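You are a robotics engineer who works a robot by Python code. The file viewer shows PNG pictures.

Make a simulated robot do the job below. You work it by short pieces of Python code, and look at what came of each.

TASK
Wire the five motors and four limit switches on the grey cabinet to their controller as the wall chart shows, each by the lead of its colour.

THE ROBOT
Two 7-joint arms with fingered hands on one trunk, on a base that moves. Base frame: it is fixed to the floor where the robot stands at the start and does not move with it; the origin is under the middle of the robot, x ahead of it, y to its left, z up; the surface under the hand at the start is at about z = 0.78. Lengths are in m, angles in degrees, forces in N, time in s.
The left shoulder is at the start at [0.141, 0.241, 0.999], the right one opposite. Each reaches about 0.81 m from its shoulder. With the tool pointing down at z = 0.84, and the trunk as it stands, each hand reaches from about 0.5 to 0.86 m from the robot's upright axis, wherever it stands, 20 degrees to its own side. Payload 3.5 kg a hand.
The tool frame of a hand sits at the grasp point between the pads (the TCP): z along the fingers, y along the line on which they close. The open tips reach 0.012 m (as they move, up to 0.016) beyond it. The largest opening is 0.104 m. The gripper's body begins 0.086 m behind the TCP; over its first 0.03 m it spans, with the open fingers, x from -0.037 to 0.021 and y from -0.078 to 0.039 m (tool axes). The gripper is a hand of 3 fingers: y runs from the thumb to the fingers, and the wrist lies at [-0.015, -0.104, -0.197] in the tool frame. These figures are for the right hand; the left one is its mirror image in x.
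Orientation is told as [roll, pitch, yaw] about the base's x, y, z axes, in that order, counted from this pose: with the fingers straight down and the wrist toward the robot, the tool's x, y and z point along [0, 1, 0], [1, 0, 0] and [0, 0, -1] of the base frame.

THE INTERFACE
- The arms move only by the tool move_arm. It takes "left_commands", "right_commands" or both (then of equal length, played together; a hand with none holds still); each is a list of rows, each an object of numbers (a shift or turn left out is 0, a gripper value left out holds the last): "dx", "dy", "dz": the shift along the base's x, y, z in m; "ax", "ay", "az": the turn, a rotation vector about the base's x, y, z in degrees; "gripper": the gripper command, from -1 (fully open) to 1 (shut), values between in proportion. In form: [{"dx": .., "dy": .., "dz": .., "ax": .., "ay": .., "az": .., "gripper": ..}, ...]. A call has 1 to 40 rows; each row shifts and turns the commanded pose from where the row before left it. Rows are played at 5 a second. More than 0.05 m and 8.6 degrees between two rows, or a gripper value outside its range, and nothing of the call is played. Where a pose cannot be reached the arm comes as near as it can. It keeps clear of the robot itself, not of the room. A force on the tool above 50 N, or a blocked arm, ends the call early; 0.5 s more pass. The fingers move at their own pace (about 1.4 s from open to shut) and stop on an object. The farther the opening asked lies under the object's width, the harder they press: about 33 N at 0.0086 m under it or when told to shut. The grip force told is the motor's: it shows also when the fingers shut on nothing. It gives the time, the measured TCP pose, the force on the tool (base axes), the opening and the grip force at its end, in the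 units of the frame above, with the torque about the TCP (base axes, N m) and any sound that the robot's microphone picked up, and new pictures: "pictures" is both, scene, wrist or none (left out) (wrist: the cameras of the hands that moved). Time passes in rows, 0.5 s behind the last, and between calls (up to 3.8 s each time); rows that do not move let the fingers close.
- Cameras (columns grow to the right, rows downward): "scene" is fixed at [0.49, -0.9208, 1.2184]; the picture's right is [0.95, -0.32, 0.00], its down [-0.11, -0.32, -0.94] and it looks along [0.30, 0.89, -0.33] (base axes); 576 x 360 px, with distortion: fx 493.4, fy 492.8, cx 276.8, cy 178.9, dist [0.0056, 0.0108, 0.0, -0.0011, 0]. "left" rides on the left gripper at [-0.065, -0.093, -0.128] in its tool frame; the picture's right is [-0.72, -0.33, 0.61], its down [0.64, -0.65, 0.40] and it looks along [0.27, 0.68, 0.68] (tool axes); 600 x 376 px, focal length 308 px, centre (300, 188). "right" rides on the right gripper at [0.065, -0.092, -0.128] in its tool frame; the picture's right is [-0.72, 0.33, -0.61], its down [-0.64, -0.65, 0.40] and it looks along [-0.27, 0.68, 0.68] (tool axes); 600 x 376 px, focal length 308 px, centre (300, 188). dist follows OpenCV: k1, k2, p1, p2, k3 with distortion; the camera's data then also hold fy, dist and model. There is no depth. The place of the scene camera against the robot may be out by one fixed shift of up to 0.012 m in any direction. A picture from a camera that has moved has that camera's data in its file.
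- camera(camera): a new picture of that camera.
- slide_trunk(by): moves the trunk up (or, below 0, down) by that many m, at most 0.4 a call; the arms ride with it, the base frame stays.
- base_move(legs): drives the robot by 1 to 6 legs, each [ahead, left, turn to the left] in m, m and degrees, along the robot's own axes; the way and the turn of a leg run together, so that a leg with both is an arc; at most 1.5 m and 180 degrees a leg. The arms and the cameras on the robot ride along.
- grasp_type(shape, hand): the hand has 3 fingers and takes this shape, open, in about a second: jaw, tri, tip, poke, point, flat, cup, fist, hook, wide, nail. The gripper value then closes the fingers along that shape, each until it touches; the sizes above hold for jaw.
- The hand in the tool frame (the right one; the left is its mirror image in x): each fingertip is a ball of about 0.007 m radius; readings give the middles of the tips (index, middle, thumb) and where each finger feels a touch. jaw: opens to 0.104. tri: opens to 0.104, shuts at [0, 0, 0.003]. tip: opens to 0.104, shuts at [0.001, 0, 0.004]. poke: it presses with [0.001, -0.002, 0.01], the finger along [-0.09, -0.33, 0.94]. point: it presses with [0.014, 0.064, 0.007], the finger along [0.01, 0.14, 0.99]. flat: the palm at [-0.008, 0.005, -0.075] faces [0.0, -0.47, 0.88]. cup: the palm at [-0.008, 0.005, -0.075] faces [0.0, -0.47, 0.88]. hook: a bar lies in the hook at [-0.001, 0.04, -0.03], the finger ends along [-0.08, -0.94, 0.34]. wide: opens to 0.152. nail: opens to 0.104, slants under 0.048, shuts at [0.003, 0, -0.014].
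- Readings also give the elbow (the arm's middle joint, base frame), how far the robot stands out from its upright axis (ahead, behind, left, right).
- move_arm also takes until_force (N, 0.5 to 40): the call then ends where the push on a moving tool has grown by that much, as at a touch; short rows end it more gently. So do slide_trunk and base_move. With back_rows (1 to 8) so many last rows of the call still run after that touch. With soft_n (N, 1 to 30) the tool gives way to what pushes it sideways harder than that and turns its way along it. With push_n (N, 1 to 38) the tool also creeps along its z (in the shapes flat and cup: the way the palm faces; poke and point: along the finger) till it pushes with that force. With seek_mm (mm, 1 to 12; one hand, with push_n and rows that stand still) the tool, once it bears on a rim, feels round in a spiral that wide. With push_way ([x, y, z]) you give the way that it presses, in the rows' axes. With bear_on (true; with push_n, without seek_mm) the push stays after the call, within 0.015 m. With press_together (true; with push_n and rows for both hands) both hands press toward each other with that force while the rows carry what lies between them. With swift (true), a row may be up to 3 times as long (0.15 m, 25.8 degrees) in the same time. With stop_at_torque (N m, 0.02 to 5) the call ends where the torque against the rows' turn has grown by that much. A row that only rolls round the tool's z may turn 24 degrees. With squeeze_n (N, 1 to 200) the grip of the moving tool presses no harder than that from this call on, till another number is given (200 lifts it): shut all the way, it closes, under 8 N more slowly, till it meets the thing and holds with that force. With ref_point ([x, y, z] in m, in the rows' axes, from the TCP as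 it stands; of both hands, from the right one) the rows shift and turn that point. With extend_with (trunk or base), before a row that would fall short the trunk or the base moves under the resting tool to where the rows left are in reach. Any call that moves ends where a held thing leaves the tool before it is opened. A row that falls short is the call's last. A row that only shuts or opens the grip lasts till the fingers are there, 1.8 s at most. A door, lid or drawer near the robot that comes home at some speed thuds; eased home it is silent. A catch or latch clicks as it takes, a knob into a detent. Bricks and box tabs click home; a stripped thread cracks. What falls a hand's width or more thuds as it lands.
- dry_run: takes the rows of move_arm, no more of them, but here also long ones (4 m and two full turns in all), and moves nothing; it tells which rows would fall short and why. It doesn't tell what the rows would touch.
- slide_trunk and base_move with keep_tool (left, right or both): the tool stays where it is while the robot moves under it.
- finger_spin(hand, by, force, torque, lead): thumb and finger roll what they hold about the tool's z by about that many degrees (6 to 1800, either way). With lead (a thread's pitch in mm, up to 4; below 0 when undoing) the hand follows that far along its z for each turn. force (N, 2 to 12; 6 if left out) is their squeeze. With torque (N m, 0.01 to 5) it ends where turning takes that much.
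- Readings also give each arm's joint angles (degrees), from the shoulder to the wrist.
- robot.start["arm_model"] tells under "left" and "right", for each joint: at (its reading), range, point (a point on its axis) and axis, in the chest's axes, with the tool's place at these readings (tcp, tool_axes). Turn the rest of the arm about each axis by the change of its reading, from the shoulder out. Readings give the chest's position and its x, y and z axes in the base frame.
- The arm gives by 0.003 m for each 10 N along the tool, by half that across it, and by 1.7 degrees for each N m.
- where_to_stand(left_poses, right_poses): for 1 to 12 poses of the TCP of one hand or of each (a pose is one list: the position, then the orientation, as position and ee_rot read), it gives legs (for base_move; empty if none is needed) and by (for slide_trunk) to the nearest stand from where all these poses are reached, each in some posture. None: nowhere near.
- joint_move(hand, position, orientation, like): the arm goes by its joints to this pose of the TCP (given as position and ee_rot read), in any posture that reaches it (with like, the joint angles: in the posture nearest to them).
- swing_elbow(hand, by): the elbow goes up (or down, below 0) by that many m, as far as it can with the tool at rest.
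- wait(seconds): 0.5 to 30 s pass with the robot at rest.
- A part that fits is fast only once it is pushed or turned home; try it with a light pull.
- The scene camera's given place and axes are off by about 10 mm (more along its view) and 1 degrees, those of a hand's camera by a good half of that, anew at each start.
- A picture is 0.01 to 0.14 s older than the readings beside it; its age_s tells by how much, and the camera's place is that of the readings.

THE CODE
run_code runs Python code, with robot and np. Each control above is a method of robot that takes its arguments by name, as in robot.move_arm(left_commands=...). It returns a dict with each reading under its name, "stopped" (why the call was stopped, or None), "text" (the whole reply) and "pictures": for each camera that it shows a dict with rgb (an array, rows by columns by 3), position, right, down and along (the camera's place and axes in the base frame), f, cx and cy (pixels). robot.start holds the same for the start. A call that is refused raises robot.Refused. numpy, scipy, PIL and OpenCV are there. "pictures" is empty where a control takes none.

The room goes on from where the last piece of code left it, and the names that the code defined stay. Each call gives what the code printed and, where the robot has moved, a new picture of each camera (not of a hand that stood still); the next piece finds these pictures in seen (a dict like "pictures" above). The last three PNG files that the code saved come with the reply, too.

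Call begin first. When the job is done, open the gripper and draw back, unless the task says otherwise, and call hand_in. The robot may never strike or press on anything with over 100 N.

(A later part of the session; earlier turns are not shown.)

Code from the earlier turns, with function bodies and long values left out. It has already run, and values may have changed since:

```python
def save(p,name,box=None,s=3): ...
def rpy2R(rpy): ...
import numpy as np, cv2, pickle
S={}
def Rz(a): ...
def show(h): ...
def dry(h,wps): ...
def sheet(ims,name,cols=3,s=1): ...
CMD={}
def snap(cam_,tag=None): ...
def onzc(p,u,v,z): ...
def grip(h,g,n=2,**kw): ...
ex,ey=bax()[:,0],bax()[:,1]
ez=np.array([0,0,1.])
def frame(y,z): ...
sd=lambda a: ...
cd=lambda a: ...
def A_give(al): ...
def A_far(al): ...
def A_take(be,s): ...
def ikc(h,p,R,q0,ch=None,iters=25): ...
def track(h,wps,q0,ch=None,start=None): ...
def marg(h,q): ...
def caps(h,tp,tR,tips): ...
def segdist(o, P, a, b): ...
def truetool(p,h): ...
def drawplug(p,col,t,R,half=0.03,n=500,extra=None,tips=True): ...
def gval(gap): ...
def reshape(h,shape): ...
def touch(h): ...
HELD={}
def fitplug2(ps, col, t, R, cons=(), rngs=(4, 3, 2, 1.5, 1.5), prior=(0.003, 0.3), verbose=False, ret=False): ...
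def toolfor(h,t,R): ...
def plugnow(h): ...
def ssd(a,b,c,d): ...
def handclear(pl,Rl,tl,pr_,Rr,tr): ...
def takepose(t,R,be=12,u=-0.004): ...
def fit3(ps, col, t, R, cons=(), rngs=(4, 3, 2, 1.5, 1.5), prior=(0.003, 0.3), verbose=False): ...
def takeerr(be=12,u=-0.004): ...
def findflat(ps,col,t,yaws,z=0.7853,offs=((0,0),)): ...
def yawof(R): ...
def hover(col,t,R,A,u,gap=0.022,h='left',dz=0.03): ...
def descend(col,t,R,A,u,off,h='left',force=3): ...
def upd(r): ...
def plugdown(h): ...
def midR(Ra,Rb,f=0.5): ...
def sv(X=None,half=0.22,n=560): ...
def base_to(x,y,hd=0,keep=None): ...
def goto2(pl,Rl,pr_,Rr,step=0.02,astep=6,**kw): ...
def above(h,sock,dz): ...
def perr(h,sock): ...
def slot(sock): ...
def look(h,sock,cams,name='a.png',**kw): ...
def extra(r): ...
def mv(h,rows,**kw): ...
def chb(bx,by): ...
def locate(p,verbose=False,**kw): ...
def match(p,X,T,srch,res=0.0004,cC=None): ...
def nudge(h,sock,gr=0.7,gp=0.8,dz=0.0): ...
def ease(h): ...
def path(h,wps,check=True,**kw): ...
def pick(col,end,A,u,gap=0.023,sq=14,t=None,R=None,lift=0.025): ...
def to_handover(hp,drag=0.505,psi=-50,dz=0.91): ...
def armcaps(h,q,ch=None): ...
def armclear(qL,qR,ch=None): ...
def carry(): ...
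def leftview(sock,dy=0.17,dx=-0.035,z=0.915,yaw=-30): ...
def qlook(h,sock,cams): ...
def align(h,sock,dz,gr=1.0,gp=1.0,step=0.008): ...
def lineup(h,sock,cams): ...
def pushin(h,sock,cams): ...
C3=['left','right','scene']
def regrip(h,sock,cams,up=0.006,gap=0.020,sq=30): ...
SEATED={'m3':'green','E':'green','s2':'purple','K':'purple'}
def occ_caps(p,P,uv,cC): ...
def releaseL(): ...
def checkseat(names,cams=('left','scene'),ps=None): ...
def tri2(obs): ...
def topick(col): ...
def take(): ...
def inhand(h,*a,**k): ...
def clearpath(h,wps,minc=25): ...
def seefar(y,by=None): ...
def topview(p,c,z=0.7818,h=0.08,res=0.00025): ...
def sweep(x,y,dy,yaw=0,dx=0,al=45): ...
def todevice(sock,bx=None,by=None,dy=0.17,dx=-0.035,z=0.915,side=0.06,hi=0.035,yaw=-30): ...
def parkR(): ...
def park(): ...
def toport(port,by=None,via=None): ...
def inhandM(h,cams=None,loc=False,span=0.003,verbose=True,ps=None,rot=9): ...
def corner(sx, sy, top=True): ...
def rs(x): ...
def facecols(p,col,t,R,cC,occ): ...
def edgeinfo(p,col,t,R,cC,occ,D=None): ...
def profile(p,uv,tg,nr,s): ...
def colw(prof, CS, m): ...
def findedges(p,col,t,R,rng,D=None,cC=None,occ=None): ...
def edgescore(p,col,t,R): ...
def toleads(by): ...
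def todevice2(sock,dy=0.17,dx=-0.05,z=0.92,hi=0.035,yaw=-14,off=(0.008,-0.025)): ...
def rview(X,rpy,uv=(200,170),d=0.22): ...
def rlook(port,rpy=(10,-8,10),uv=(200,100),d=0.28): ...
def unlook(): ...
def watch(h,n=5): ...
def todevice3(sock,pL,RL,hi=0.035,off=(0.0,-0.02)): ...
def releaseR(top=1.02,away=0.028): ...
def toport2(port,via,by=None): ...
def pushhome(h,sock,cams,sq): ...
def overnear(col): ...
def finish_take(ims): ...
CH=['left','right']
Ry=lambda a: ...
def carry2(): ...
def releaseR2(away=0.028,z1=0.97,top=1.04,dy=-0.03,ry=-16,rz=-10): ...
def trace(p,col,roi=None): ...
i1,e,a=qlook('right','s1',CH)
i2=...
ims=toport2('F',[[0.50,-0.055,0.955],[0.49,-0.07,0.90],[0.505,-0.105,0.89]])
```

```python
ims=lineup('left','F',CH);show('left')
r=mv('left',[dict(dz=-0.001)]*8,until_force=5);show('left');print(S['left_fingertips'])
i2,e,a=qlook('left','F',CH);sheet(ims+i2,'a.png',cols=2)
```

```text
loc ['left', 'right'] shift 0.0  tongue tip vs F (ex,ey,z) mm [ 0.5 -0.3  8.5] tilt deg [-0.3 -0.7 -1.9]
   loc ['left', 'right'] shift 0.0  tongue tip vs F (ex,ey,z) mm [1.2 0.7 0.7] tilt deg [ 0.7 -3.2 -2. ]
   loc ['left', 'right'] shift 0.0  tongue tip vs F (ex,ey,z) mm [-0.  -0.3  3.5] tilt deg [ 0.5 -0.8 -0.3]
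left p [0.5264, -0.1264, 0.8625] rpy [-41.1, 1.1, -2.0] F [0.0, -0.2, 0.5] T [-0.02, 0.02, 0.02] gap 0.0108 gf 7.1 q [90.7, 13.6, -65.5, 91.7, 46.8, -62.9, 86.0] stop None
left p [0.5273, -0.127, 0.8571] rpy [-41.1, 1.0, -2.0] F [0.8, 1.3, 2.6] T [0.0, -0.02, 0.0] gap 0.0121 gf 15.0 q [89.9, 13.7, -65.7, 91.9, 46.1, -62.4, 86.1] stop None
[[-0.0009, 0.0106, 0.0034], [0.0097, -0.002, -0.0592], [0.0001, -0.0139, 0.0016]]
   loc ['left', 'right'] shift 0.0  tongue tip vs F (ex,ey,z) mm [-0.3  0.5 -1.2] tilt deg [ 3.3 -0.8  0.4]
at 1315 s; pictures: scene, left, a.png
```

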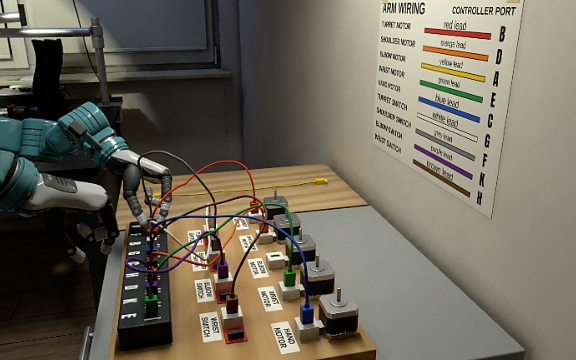

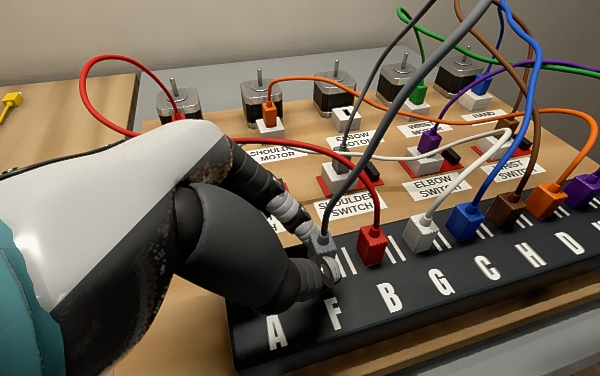

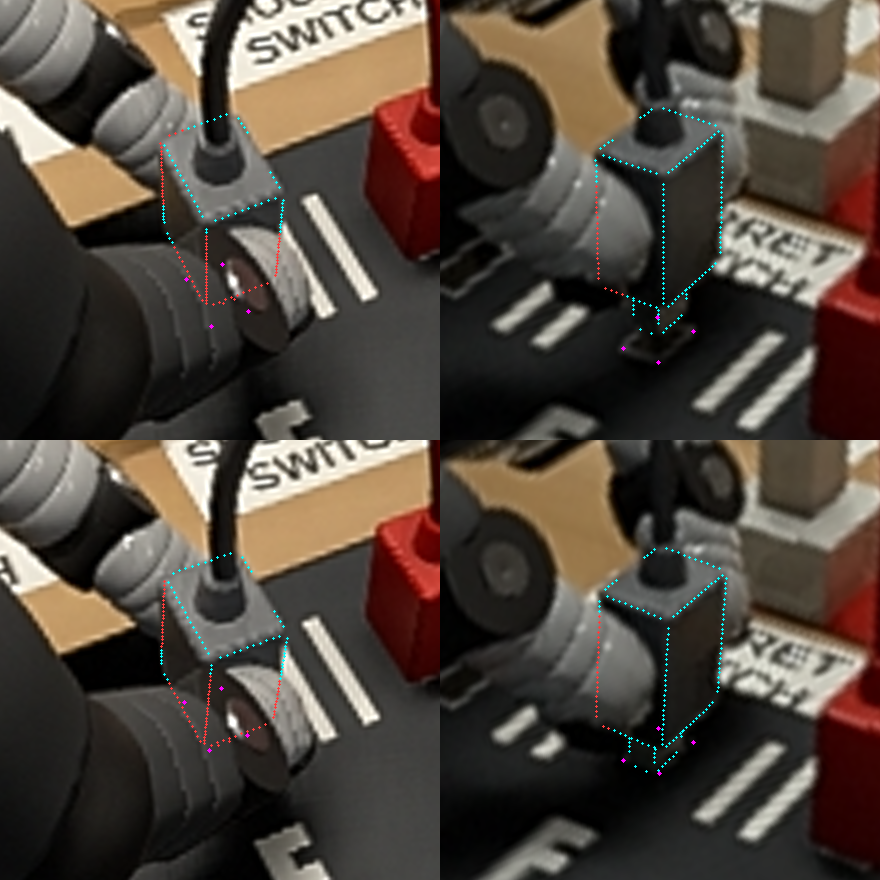

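```python
nudge('left','F',0.6,0.6);qlook('left','F',CH)
i2,ok=pushhome('left','F',CH,22);sheet(i2,'a.png',cols=2);print(S['left_fingertips'],touch('left'))
```

```text
loc ['left', 'right'] shift 0.0  tongue tip vs F (ex,ey,z) mm [-0.2  0.3 -1.4] tilt deg [1.1 0.8 0.6]
left p [0.5269, -0.125, 0.8554] rpy [-43.5, 1.1, -2.3] F [1.0, 1.9, 6.2] T [-0.03, 0.01, 0.03] gap 0.0111 gf 22.0 q [88.4, 14.6, -64.9, 92.1, 46.4, -60.1, 85.7] stop None
   loc ['left', 'right'] shift 0.0  tongue tip vs F (ex,ey,z) mm [ 0.2  0.6 -1.7] tilt deg [ 0.2 -0.   0.5]
  extra {'heard': 'snap'}
left p [0.5283, -0.1262, 0.8488] rpy [-43.9, 1.0, -2.5] F [-1.1, 1.3, 12.9] T [-0.02, 0.03, -0.01] gap 0.0111 gf 22.5 q [87.3, 14.6, -65.0, 91.7, 45.7, -58.8, 85.3] stop None
   loc ['left', 'right'] shift 0.0  tongue tip vs F (ex,ey,z) mm [ 1.1  0.1 -8.6] tilt deg [-0.2 -1.5 -2.5]
SNAP
[[-0.0022, 0.0093, 0.0034], [0.0097, -0.002, -0.0592], [-0.0006, -0.0123, 0.002]] [[-0.0017, 0.0071, 0.0029], None, [-0.0013, -0.0084, 0.0026]]
at 1321 s; pictures: scene, left, a.png
```

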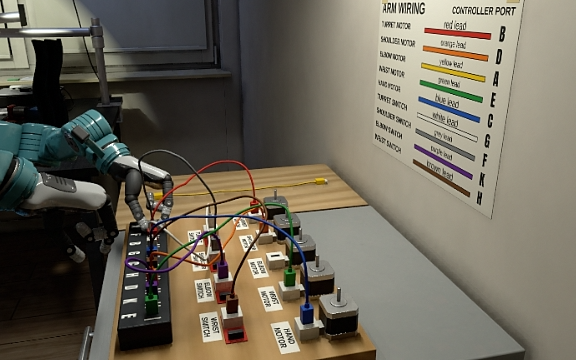

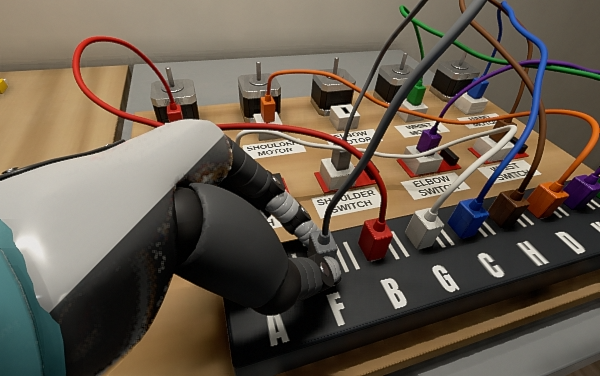

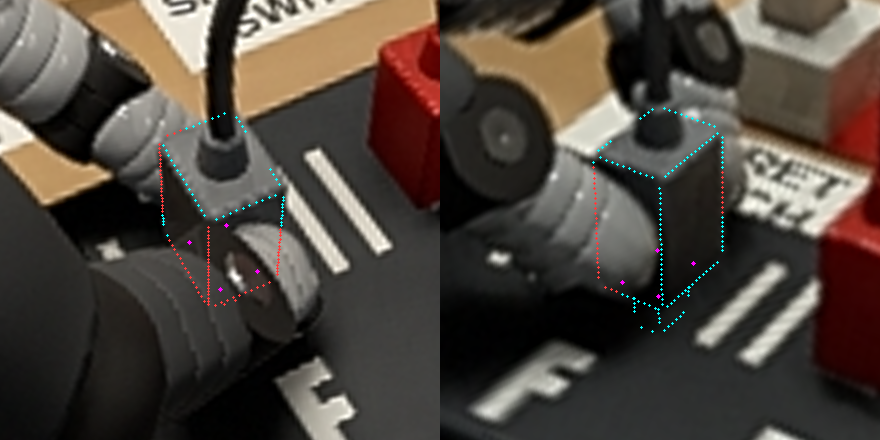

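```python
SEATED['F']='grey'
def releaseL2():
    ease('left');mv('left',[dict(gripper=gval(0.024)),dict()]);HELD.pop('left')
    p_,R_=CMD['left'];p_=p_.copy()
    path('left',[(p_+ey*0.025+ez*0.012,R_)],step=0.008,until_force=5)
    path('left',[(p_+ey*0.07+ez*0.035-ex*0.03,R_),(p_+ey*0.12+ez*0.05-ex*0.04,R_)],step=0.012,until_force=5);upd(robot.wait(seconds=1.0));show('left')
releaseL2()
sheet(checkseat(['F','B','s1'],cams=('left','right')),'b.png',cols=6)
unlook();toleads(0.14)
t2,R2=overnear('yellow')
```

```text
left p [0.5269, -0.1251, 0.8493] rpy [-43.4, 1.3, -2.4] F [0.1, -1.0, 1.8] T [-0.01, -0.03, 0.01] gap 0.011 gf 22.1 q [87.7, 14.5, -64.9, 91.9, 45.9, -59.8, 85.4] stop None
left p [0.497, -0.0048, 0.8984] rpy [-43.3, 1.5, -2.4] F [-1.3, -0.2, -0.8] T [0.0, 0.04, 0.01] gap 0.0266 gf 0.1 q [89.5, 36.2, -57.7, 111.0, 60.2, -64.4, 82.4] stop None
F grey offset mm [ 0.1 -0.1 -0.6] tilt [-0.7  0.  -0.4] inl 143
B red offset mm [ 0.3 -0.1 -0.1] tilt [ 0.1 -0.2 -1.4] inl 167
s1 grey offset mm [ 0.1 -0.2 -0.1] tilt [-0.2 -1.2  0.1] inl 171
right p [0.2875, -0.4991, 1.0484] rpy [0.0, -20.0, -0.1] F [0.4, -0.1, 0.2] T [0.01, -0.01, -0.05] gap 0.021 gf 0.1 q [147.1, 107.5, -68.4, 121.4, 96.8, -88.9, 14.7] stop None
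base [-0.0111, 0.1382, -1.2] None
left p [0.5976, 0.25, 0.9485] rpy [-43.3, 1.3, -2.8] F [0.5, -0.7, -0.4] T [0.04, -0.01, 0.02] gap 0.0266 gf 0.0 q [91.7, 49.2, -49.4, 109.3, 78.0, -66.1, 68.5] stop None
right p [0.3808, -0.3426, 1.0473] rpy [0.0, -20.2, -0.4] F [-0.4, -0.1, -0.1] T [-0.02, 0.0, 0.02] gap 0.021 gf 0.0 q [146.8, 107.8, -69.1, 121.8, 96.5, -88.2, 14.7] stop None
left p [0.5549, 0.1779, 0.8564] rpy [37.7, -0.1, -94.7] F [0.4, 0.2, -0.5] T [-0.01, 0.01, -0.02] gap 0.0266 gf 0.1 q [93.5, 40.0, -66.9, 121.2, 64.8, -60.2, -26.3] stop None
[0.3759, 0.5476, 0.9413]
yellow n [81] med 0.3
[0.5562 0.1763 0.7853] 173.2 [0.5563 0.1778 0.7853] 175.1
at 1344 s; pictures: scene, right, left, a.png
```

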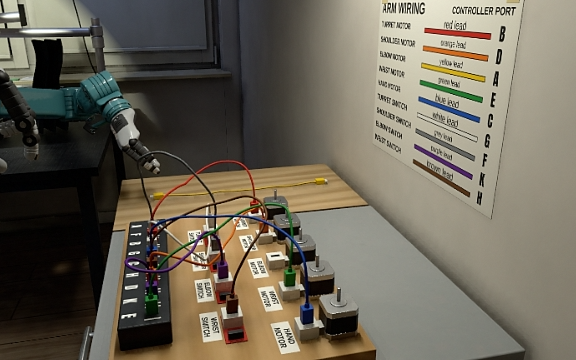

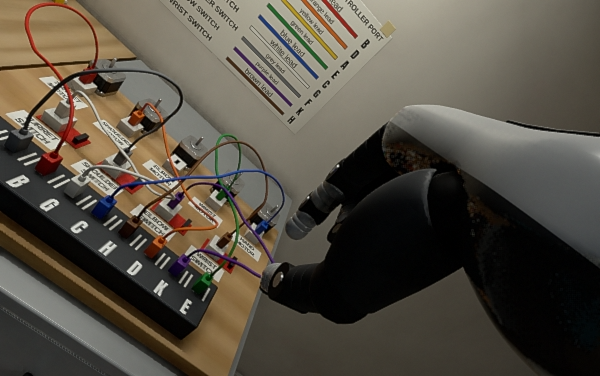

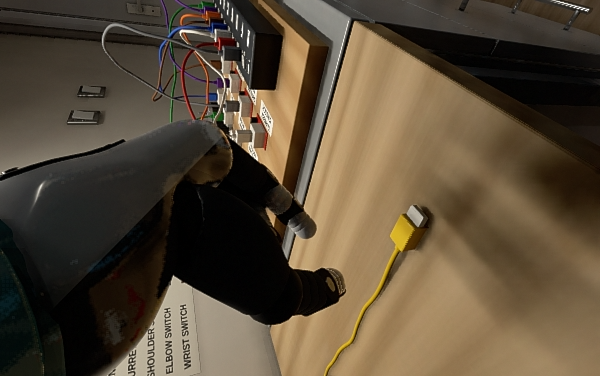

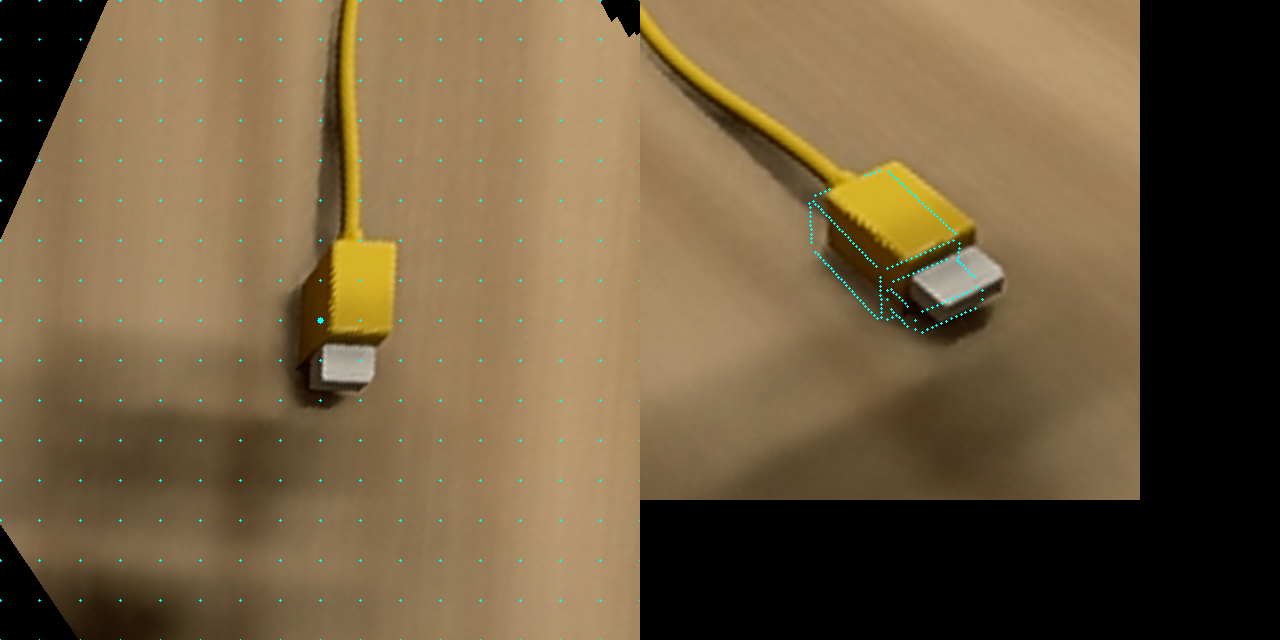

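```python
p=snap('left');t2,R2=findflat([p],'yellow',t2+[0,-0.0035,0],(170,175,180))
i0=[drawplug(p,'yellow',t2,R2,0.04)]
ims=pick('yellow','n',A_give(38),0.0035,gap=0.023,t=t2,R=R2);sheet(i0+ims,'a.png',cols=4)
```

```text
scores [np.float64(12.2), np.float64(12.2), np.float64(12.2)] [0.556  0.1729 0.7853] 177.0
yellow n [123] med 0.4
flat-prev [-0.1  1.6  0. ] yaw 176.8 free-flat [ 0. -0.  0.] true-cmd [-1.3  1.5  2.2]
left p [0.5506, 0.1739, 0.7917] rpy [37.8, 0.0, -93.0] F [-0.3, 1.2, 1.1] T [-0.01, 0.01, 0.01] gap 0.0247 gf 0.1 q [86.4, 40.0, -72.1, 122.0, 52.6, -55.5, -22.1] stop None
[None, None, [-0.0026, -0.0233, 0.0129]]
tips z [np.float64(0.7893), np.float64(0.7892)]
left p [0.5507, 0.174, 0.7918] rpy [37.8, 0.0, -93.0] F [1.0, 0.1, 1.3] T [0.0, 0.01, -0.01] gap 0.0099 gf 6.2 q [86.3, 40.0, -72.1, 122.0, 52.6, -55.5, -22.1] stop None
left p [0.5514, 0.172, 0.816] rpy [37.8, 0.0, -93.0] F [0.3, 0.0, -1.1] T [-0.04, 0.02, -0.01] gap 0.0098 gf 6.7 q [89.4, 39.5, -70.4, 122.3, 56.3, -57.9, -22.0] stop None
[[-0.0009, 0.0064, 0.0038], None, [-0.0005, -0.0087, 0.0026]]
yellow n [83] med 0.25 inl 62 shift [[0.0, -0.0, -0.0]]
  in-hand change mm [-0.7 -0.4 -2.6] deg(plug axes) [ 0.9 -0.4  1. ] tips in plug [ 1.3 12.1  0.4] [  1.8 -12.7   2.7]
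at 1352 s; pictures: scene, left, a.png
```

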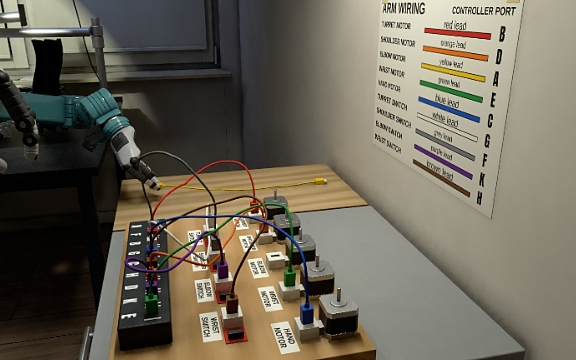

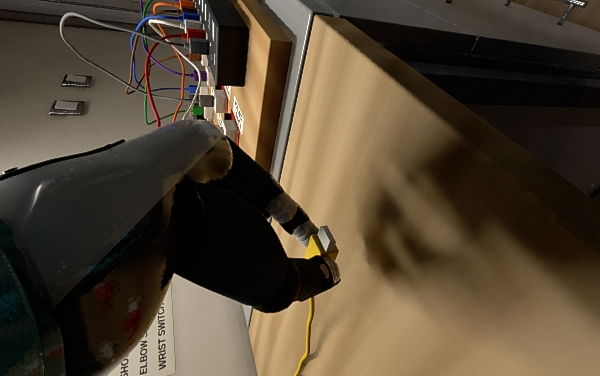

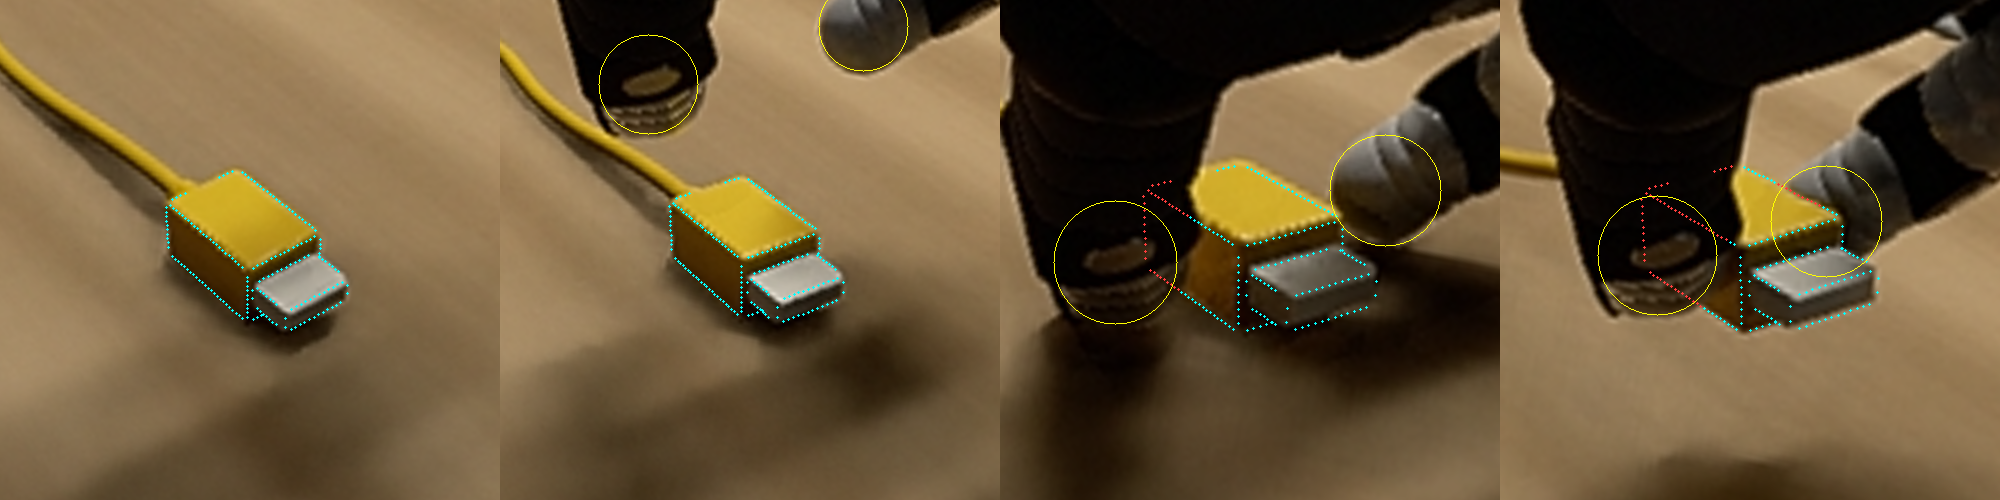

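```python
path('left',[(CMD['left'][0]+[-0.003,0.03,0.025],CMD['left'][1]),(CMD['left'][0]+[-0.006,0.085,0.04],CMD['left'][1])],step=0.012)
base_to(-0.02,0.17,keep='left')
def to_handover2(hp,drag=0.505,psi=-50,dz=0.91):
    p_,R_=CMD['left']
    path('left',[(p_+[-0.005,0,0.03],R_),(np.array([drag,p_[1]+0.003,dz]),R_)],step=0.015)
    Rp=Rz(180+psi);pl,Rl=toolfor('left',np.array(hp),Rp)
    path('left',[(pl,Rl)],step=0.015,astep=5)
    pr_,Rr=takepose(np.array(hp),Rp);pre=pr_-Rr[:,2]*0.05-Rr[:,0]*0.03
    b=S['robot x, y, heading'];Ra=CMD['right'][1]
    w=[(np.array([0.42,b[1]-0.31,1.05]),midR(Ra,Rr,0.2)),(np.array([0.51,hp[1]-0.19,1.04]),midR(Ra,Rr,0.6))]
    grip('right',gval(0.024),1);path('right',w);print(S['right_elbow'])
    path('right',[(pre+[0,-0.02,0.02],Rr),(pre,Rr)]);print(S['right_elbow'])
    upd(robot.wait(seconds=0.5));show('left');show('right')
    ims=inhand('left',['left','right']);return ims
ims=to_handover2([0.52,0.25,0.95],drag=0.50,dz=0.92)
sheet(ims+[sv(np.array([0.62,0.0,0.92]),0.3,600)],'a.png',cols=3)
```

```text
base [-0.0203, 0.1708, -0.8] None
[0.358, -0.2243, 1.109]
[0.4017, -0.18, 1.0046]
left p [0.518, 0.2523, 0.9553] rpy [38.1, 0.9, -140.5] F [-0.7, 0.1, 0.2] T [-0.02, 0.01, 0.0] gap 0.0096 gf 6.7 q [99.8, 40.1, -51.5, 99.0, 119.5, -83.1, -89.8] stop None
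right p [0.5224, 0.1862, 0.9502] rpy [-104.1, 90.0, -166.3] F [0.6, 0.5, -0.4] T [0.0, 0.02, 0.03] gap 0.0245 gf 0.1 q [110.0, 25.5, -79.1, 75.3, 136.6, -80.4, 111.3] stop None
yellow n [78, 66] med 0.24 inl 120 shift [[0.3, -0.1, -0.1], [-0.3, 0.2, 0.2]]
  in-hand change mm [-0.8  0.5  1.7] deg(plug axes) [-1.  -4.5  3.3] tips in plug [ 2.6 10.9  2.5] [  2.7 -13.5   3.2]
at 1369 s; pictures: scene, right, left, a.png
```

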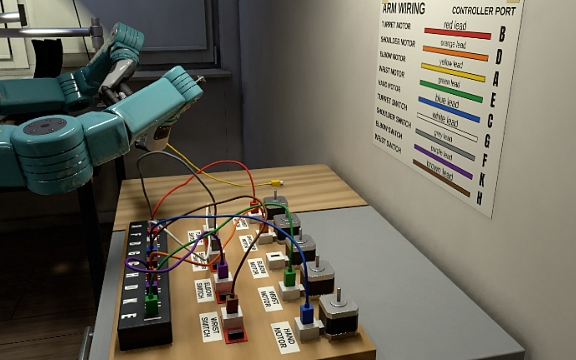

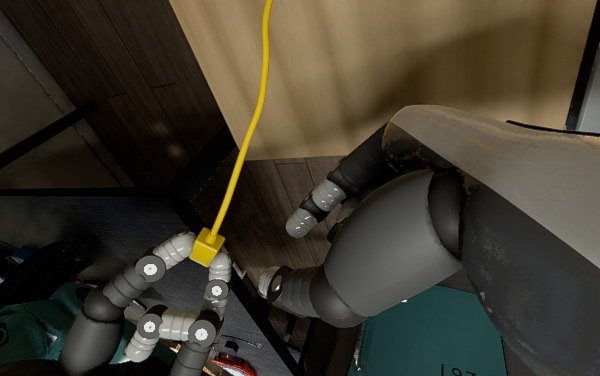

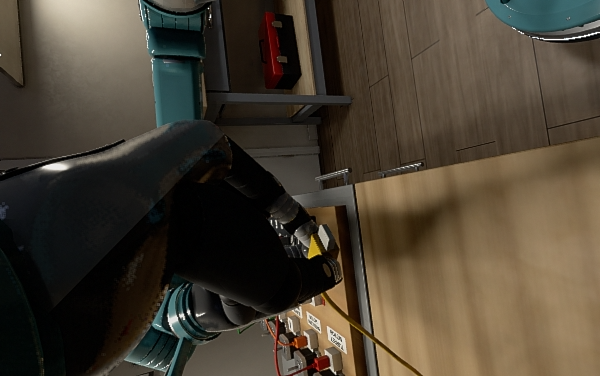

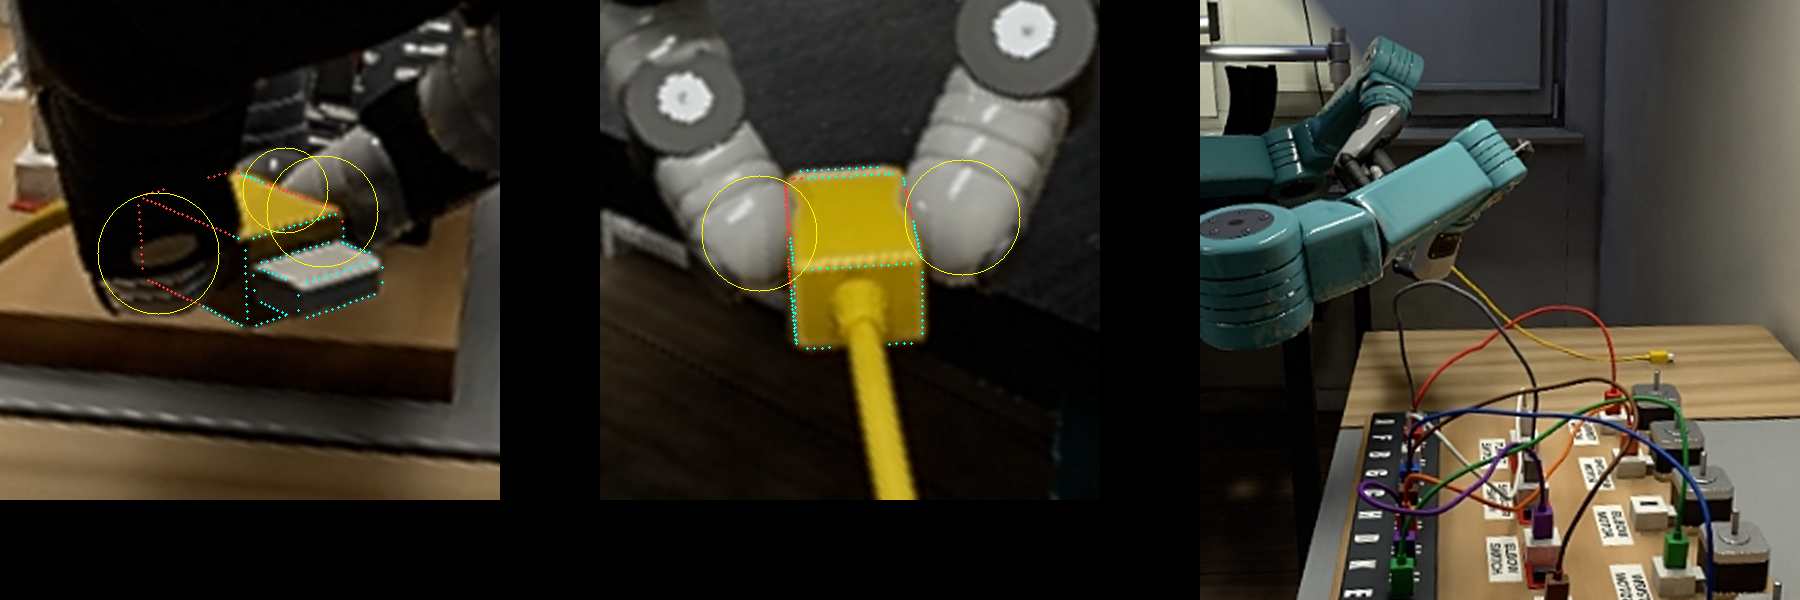

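```python
takeerr.__defaults__=(12,-0.005)
ims=take();sheet(ims,'a.png',cols=2)
upd(robot.swing_elbow(hand='right',by=0.08));print(S['right_elbow'])
def seefar2(y,bx,by):
    Rf=Rz(-8)@A_far(45);p_=CMD['left'][0]
    w=[(p_+[0.02,0.09,0.0],rpy2R([35,0,-115])),(np.array([0.64,p_[1]+0.07,0.93]),rpy2R([40,0,-95]))]
    clearpath('left',w);path('left',w)
    base_to(bx,by,keep='both');print(S['right_elbow'])
    w=[(np.array([0.745,y+0.04,0.865]),Rf)];clearpath('left',w);path('left',w);upd(robot.wait(seconds=0.5));show('left');show('right')
    p=snap('left');save(p,'b.png',s=2);return p
p=seefar2(0.19,0.045,0.16);print(S['right_fingertips'],S['right_elbow'])
```

```text
right tips in plug [-43.7  42.2 -13. ] [-42.1  39.7  25.8]
yellow n [81, 69] med 0.24 inl 124 shift [[0.3, -0.1, -0.1], [-0.2, 0.1, 0.0]]
  in-hand change mm [-0.9 -0.8 -1.3] deg(plug axes) [-0.3 -1.9 -2.1] tips in plug [ 0.8 11.8  2.2] [  1.8 -12.6   2.7]
  right tips in plug [-20.7  13.7 -18.3] [-20.6  11.6  20.6]
yellow n [82, 46] med 0.3 inl 98 shift [[0.0, -0.1, -0.2], [-0.1, 0.2, 0.1]]
  in-hand change mm [ 0.6 -0.1 -0.1] deg(plug axes) [ 0.2  2.3 -0.1] tips in plug [ 1.1 12.   1.7] [  2.1 -12.5   2.3]
  right tips in plug [ -3.5  -0.7 -19.5] [-5.8 -2.7 19.4]
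err [-1.6383 -0.8956  0.3864]
yellow n [82, 47] med 0.27 inl 93 shift [[0.0, -0.2, -0.1], [-0.0, 0.2, 0.2]]
  in-hand change mm [ 0.1 -0.   0.1] deg(plug axes) [-0.6  0.2  0.6] tips in plug [ 1.3 12.   1.8] [  2.1 -12.5   2.2]
  right tips in plug [ -3.3  -0.6 -19.4] [-5.8 -2.8 19.4]
right p [0.5258, 0.245, 0.9481] rpy [-178.7, 84.2, 121.5] F [0.6, 0.8, 0.1] T [-0.05, -0.03, 0.02] gap 0.0073 gf 9.7 q [106.8, 14.9, -77.1, 65.2, 137.7, -79.9, 108.0] stop None
[[0.0008, 0.004, 0.0034], None, [0.0, -0.008, 0.0029]] [[0.001, 0.0078, 0.0041], [-0.0085, -0.004, -0.0564], [-0.0006, -0.0135, 0.0028]]
right p [0.5255, 0.245, 0.9485] rpy [179.8, 84.3, 120.1] F [0.0, 0.2, 0.3] T [-0.03, 0.01, 0.03] gap 0.0074 gf 10.4 q [106.3, 14.8, -77.2, 64.9, 137.6, -79.9, 107.6] stop None
[[0.001, 0.0078, 0.0041], [-0.0079, -0.002, -0.058], [-0.0006, -0.0135, 0.0028]]
multi [8.5, 8.5, 8.5, 8.4, 8.3, 8.0, 7.7, 7.3, 6.3, 6.3, 6.2, 5.3, 3.7] moved [ 0.6 -1.6 -0.2] [-1.3 -0.9 -0.1]
yellow n [108, 39] med 0.19 inl 130 shift [[0.8, 0.0, -0.0], [-0.4, -0.0, 0.0]]
  in-hand change mm [ 0.  -0.1 -0. ] deg(plug axes) [ 0.2 -0.1  0. ] tips in plug [ -4.3  -2.  -10.1] [-5.5 -0.9 11.3]
[0.4096, -0.1271, 1.0522]
  arm clearance (52, 0, 3)
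base [0.0447, 0.1609, -1.0] None
[0.4634, -0.1715, 1.0671]
  arm clearance (64, 9, 14)
left p [0.746, 0.2279, 0.8653] rpy [45.0, 0.0, -98.3] F [-0.7, -0.6, 1.2] T [-0.02, 0.02, 0.01] gap 0.0267 gf 0.0 q [93.5, 34.6, -62.8, 90.9, 79.7, -51.9, -62.9] stop None
right p [0.5255, 0.244, 0.9474] rpy [179.9, 84.3, 120.2] F [0.5, 0.4, -0.2] T [-0.02, 0.0, -0.03] gap 0.0072 gf 10.1 q [124.4, 21.4, -104.9, 87.2, 162.6, -58.5, 99.7] stop None
[[0.0016, 0.0094, 0.0034], [-0.0079, -0.002, -0.058], [0.0002, -0.0128, 0.0024]] [0.4634, -0.1715, 1.0671]
at 1388 s; pictures: scene, right, left, a.png, b.png
```

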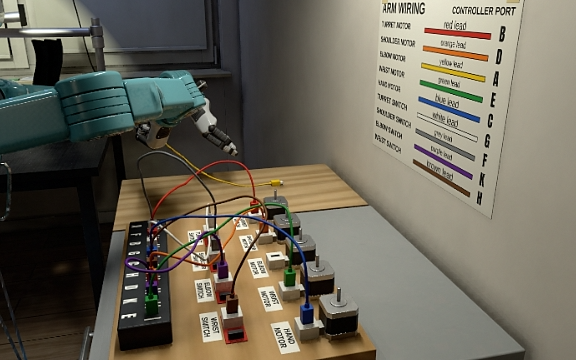

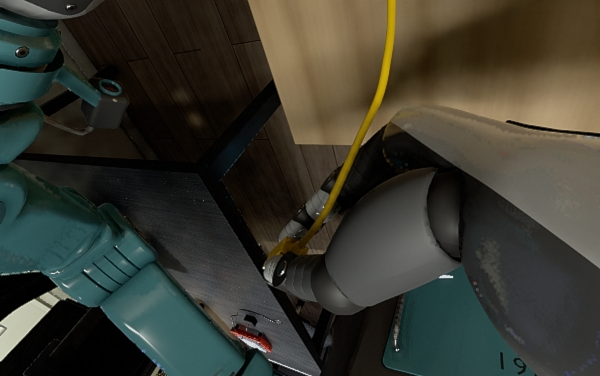

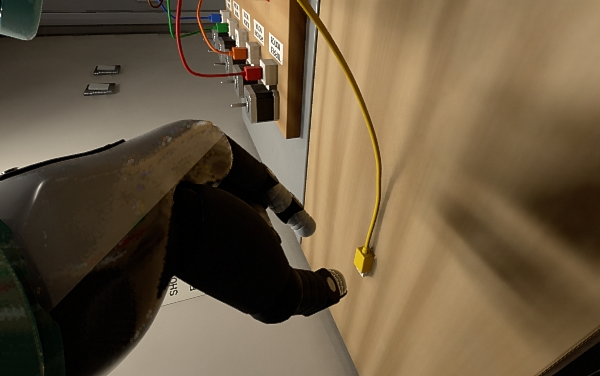

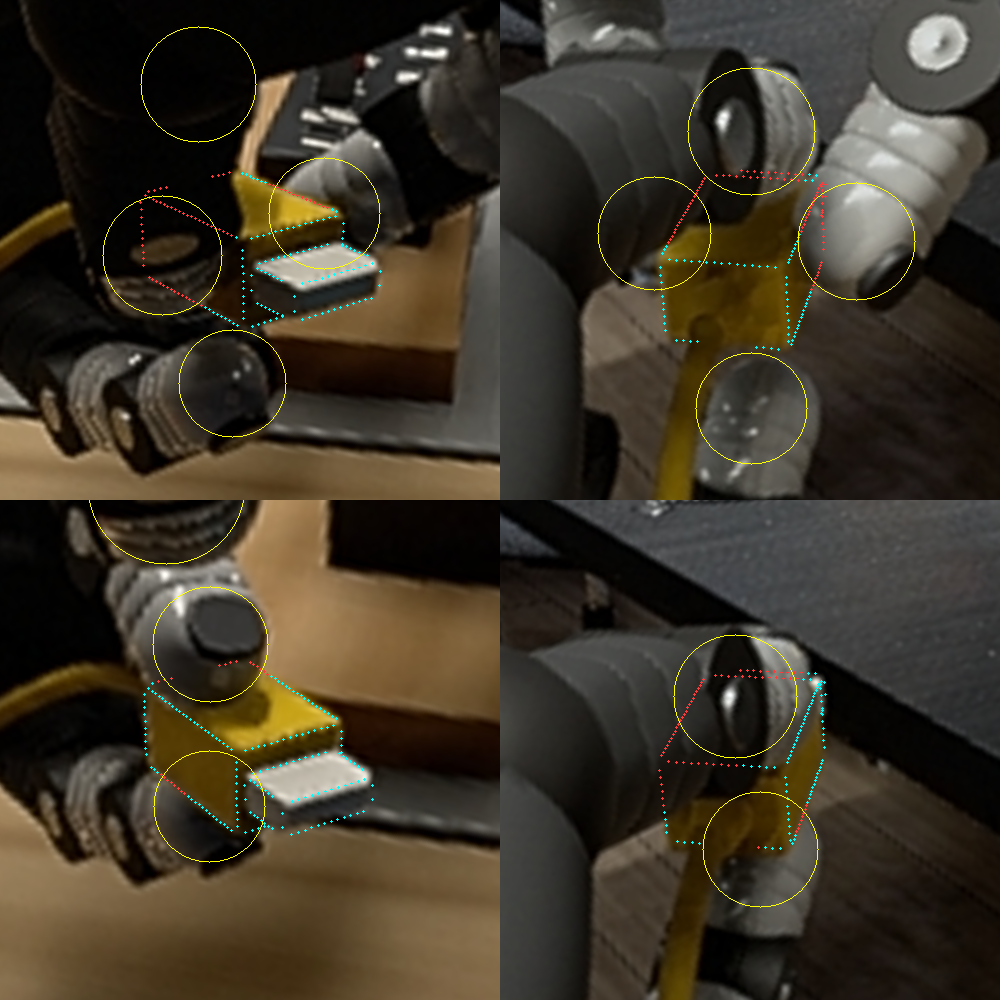

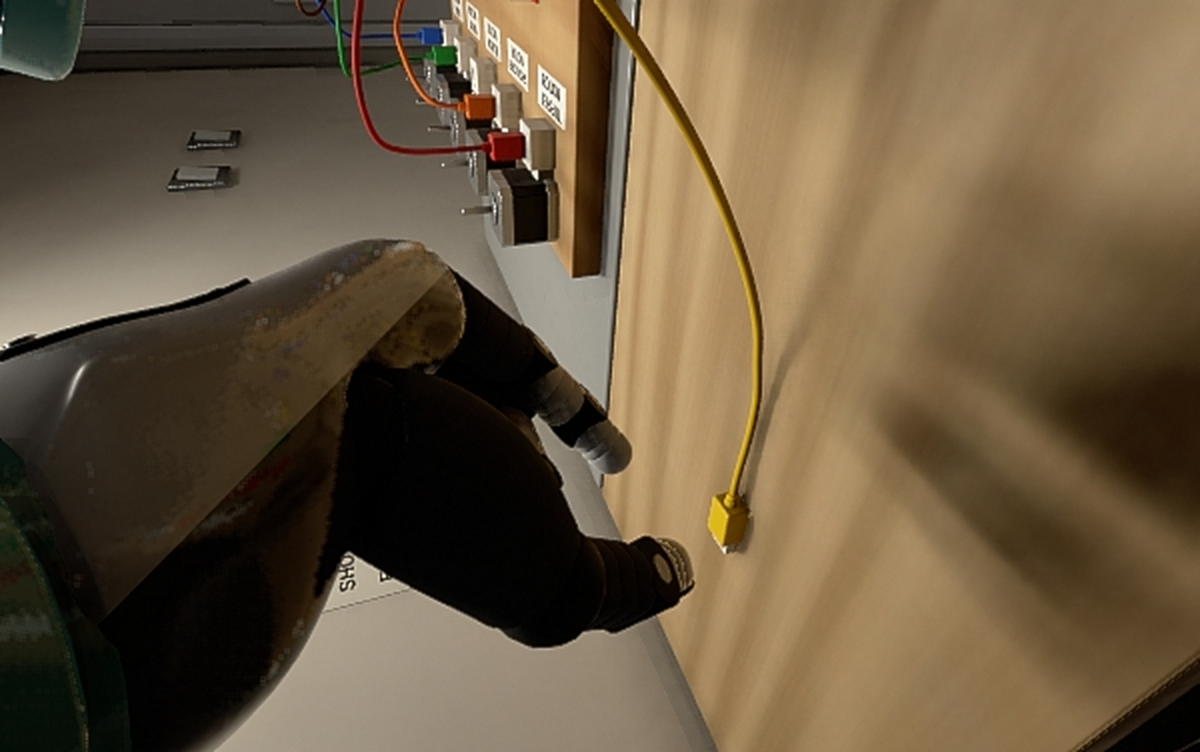

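```python
t,R=findflat([p],'yellow',onzc(p,364,260,0.7865),(-20,-10,0,10))
w=[(t+[-0.03,0,0.06],R@A_far(50)),(t+[0,0,0.005],R@A_far(50))];clearpath('left',w);print(dry('left',w)[:60])
path('left',w[:1])
ims=pick('yellow','f',A_far(50),-0.0055,gap=0.022,sq=15,t=t,R=R)
sheet(ims,'a.png',cols=3);show('right');print(S['left_fingertips'])
```

```text
scores [np.float64(11.5), np.float64(11.5), np.float64(11.5), np.float64(11.5)] [0.8393 0.17   0.7853] -0.6
  arm clearance (42, 13, 14)
every row is in reach
left fingertips at the last pose, as n
yellow n [111] med 0.47
flat-prev [1.4 0.2 0. ] yaw -0.8 free-flat [-0. -0. -0.] true-cmd [3.4 2.1 2.1]
left p [0.8286, 0.1689, 0.7911] rpy [50.1, 0.0, -90.6] F [0.4, 0.3, 1.2] T [-0.03, 0.0, 0.01] gap 0.023 gf 0.1 q [90.4, 15.9, -68.0, 64.3, 67.1, -36.8, -64.5] stop None
[None, None, [-0.0028, -0.0224, 0.0117]]
tips z [np.float64(0.7889), np.float64(0.789)]
left p [0.8305, 0.1677, 0.7903] rpy [50.1, -0.1, -90.7] F [-1.3, -0.7, 1.6] T [-0.06, -0.01, -0.01] gap 0.0117 gf 12.1 q [90.4, 15.8, -67.9, 64.0, 67.3, -36.7, -64.8] stop None
left p [0.8309, 0.1704, 0.8126] rpy [50.0, 0.0, -90.6] F [0.6, 0.1, 0.2] T [0.02, -0.01, 0.02] gap 0.0117 gf 6.8 q [92.4, 16.2, -67.1, 65.3, 67.5, -39.3, -63.5] stop None
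[[-0.0006, 0.0065, 0.0044], None, [-0.0001, -0.0081, 0.0029]]
yellow n [34] med 0.15 inl 30 shift [[0.0, -0.0, -0.0]]
  in-hand change mm [-2.  -1.4 -5.8] deg(plug axes) [ 1.4 -3.6  5.6] tips in plug [ -4.2 -12.1   0.2] [-2.4 12.3  1. ]
right p [0.5254, 0.244, 0.9475] rpy [179.8, 84.3, 120.0] F [0.3, 0.1, -0.1] T [-0.01, -0.02, 0.01] gap 0.0064 gf 10.0 q [124.4, 21.4, -104.9, 87.2, 162.6, -58.5, 99.6] stop None
[[-0.0011, 0.0108, 0.0043], [0.0077, -0.0022, -0.0583], [-0.0004, -0.0137, 0.003]]
at 1397 s; pictures: scene, left, a.png
```

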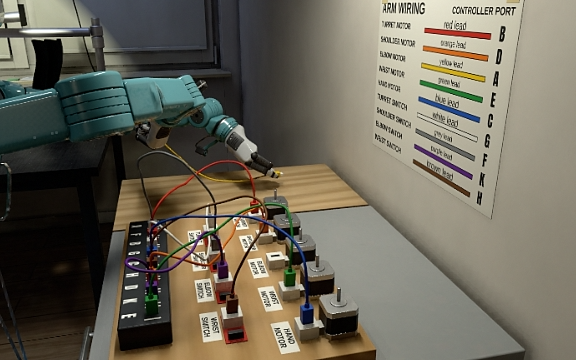

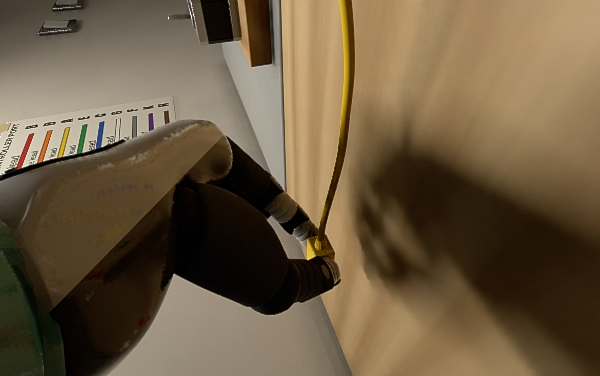

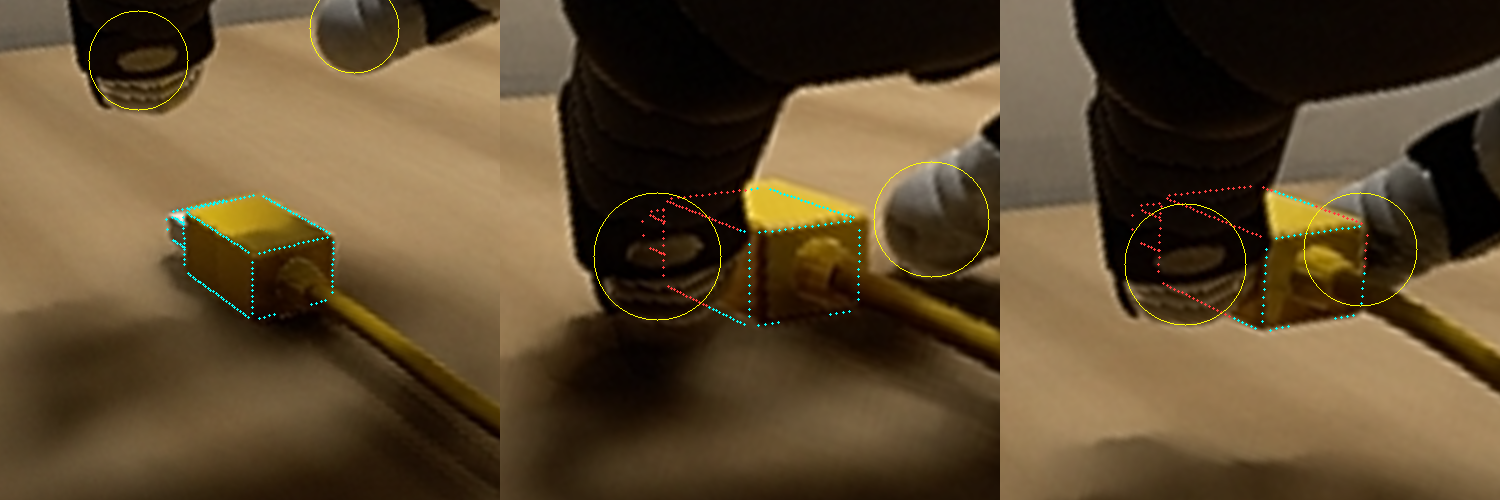

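```python
path('left',[(CMD['left'][0]+[0,0.01,0.03],CMD['left'][1])],step=0.01)
base_to(0.015,0.165)
carry2();print(S['right_elbow'])
```

```text
base [0.0138, 0.1652, -0.9] None
(88, 9, 9)
(161, 2, 2)
(175, 2, 8)
(126, 0, 7)
left p [0.5751, 0.3103, 0.9509] rpy [-43.7, -5.4, -27.6] F [0.8, -1.3, -0.4] T [-0.01, 0.01, 0.0] gap 0.0114 gf 7.2 q [88.7, 58.0, -47.6, 105.0, 109.2, -62.2, 27.8] stop None
right p [0.5743, 0.1293, 0.9601] rpy [11.9, 1.0, 83.8] F [0.7, 0.5, 0.3] T [0.01, 0.03, 0.01] gap 0.0064 gf 9.7 q [117.0, 20.4, -71.1, 72.4, 116.9, -85.2, -23.4] stop None
multi [10.2, 10.1, 10.1, 10.0, 10.0, 10.0, 10.0, 9.9, 9.9, 8.8, 8.1, 7.7, 4.4] moved [-0.6  1.3 -0.5] [0.6 4.2 0.5]
yellow n [64, 40] med 0.42 inl 71 shift [[0.0, -0.0, 0.0], [-0.1, 0.1, -0.2]]
  in-hand change mm [-0.  -0.   0.2] deg(plug axes) [0.5 0.3 0.1] tips in plug [ -4.1  -3.3 -10.7] [-6.6 -2.2 12.2]
multi [11.0, 11.0, 10.8, 10.6, 10.4, 9.9, 8.7, 8.6, 7.7, 7.3, 6.6, 6.3, 6.0] moved [1.1 1.5 2.1] [-1.3  3.6 -4.1]
yellow n [27, 84] med 0.28 inl 94 shift [[-0.0, -0.0, -0.0], [0.2, 0.1, 0.2]]
  in-hand change mm [ 0.2 -0.2  0.2] deg(plug axes) [ 0.5 -0.3 -0.2] tips in plug [ -6.2 -11.3   1. ] [-5.9 13.5  1.4]
multi [11.1, 11.0, 11.0, 10.8, 10.8, 10.7, 10.7, 10.7, 10.7, 10.5, 9.2, 7.5, 4.9] moved [ 0.8 -0.7  0.3] [ 1.9 -2.5  0.6]
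yellow n [21, 85] med 0.27 inl 83 shift [[0.0, -0.0, -0.0], [-0.1, 0.1, 0.1]]
  in-hand change mm [-0.   0.1  0.1] deg(plug axes) [-0.3  0.2  0. ] tips in plug [ -7.1 -11.8   1.3] [-6.5 13.   1. ]
left p [0.5744, 0.3102, 0.9506] rpy [-43.6, -5.4, -27.7] F [0.9, 0.8, 0.2] T [-0.04, 0.01, 0.03] gap 0.011 gf 6.9 q [87.4, 57.8, -47.7, 104.7, 109.0, -61.7, 27.0] stop None
right p [0.574, 0.1291, 0.9602] rpy [11.9, 0.9, 83.8] F [-0.5, -0.4, 0.0] T [0.0, -0.01, 0.0] gap 0.0064 gf 9.8 q [144.6, 17.1, -122.1, 72.1, 162.5, -65.5, -47.1] stop None
[[-0.0008, 0.0111, 0.0036], [0.0077, -0.0022, -0.0583], [-0.0004, -0.0137, 0.003]] [[0.0016, 0.0094, 0.0034], [-0.0078, -0.0032, -0.0576], [0.0004, -0.0137, 0.0027]]
[0.3978, -0.1523, 1.1624]
at 1416 s; pictures: scene, right, left, a.png, b.png
```

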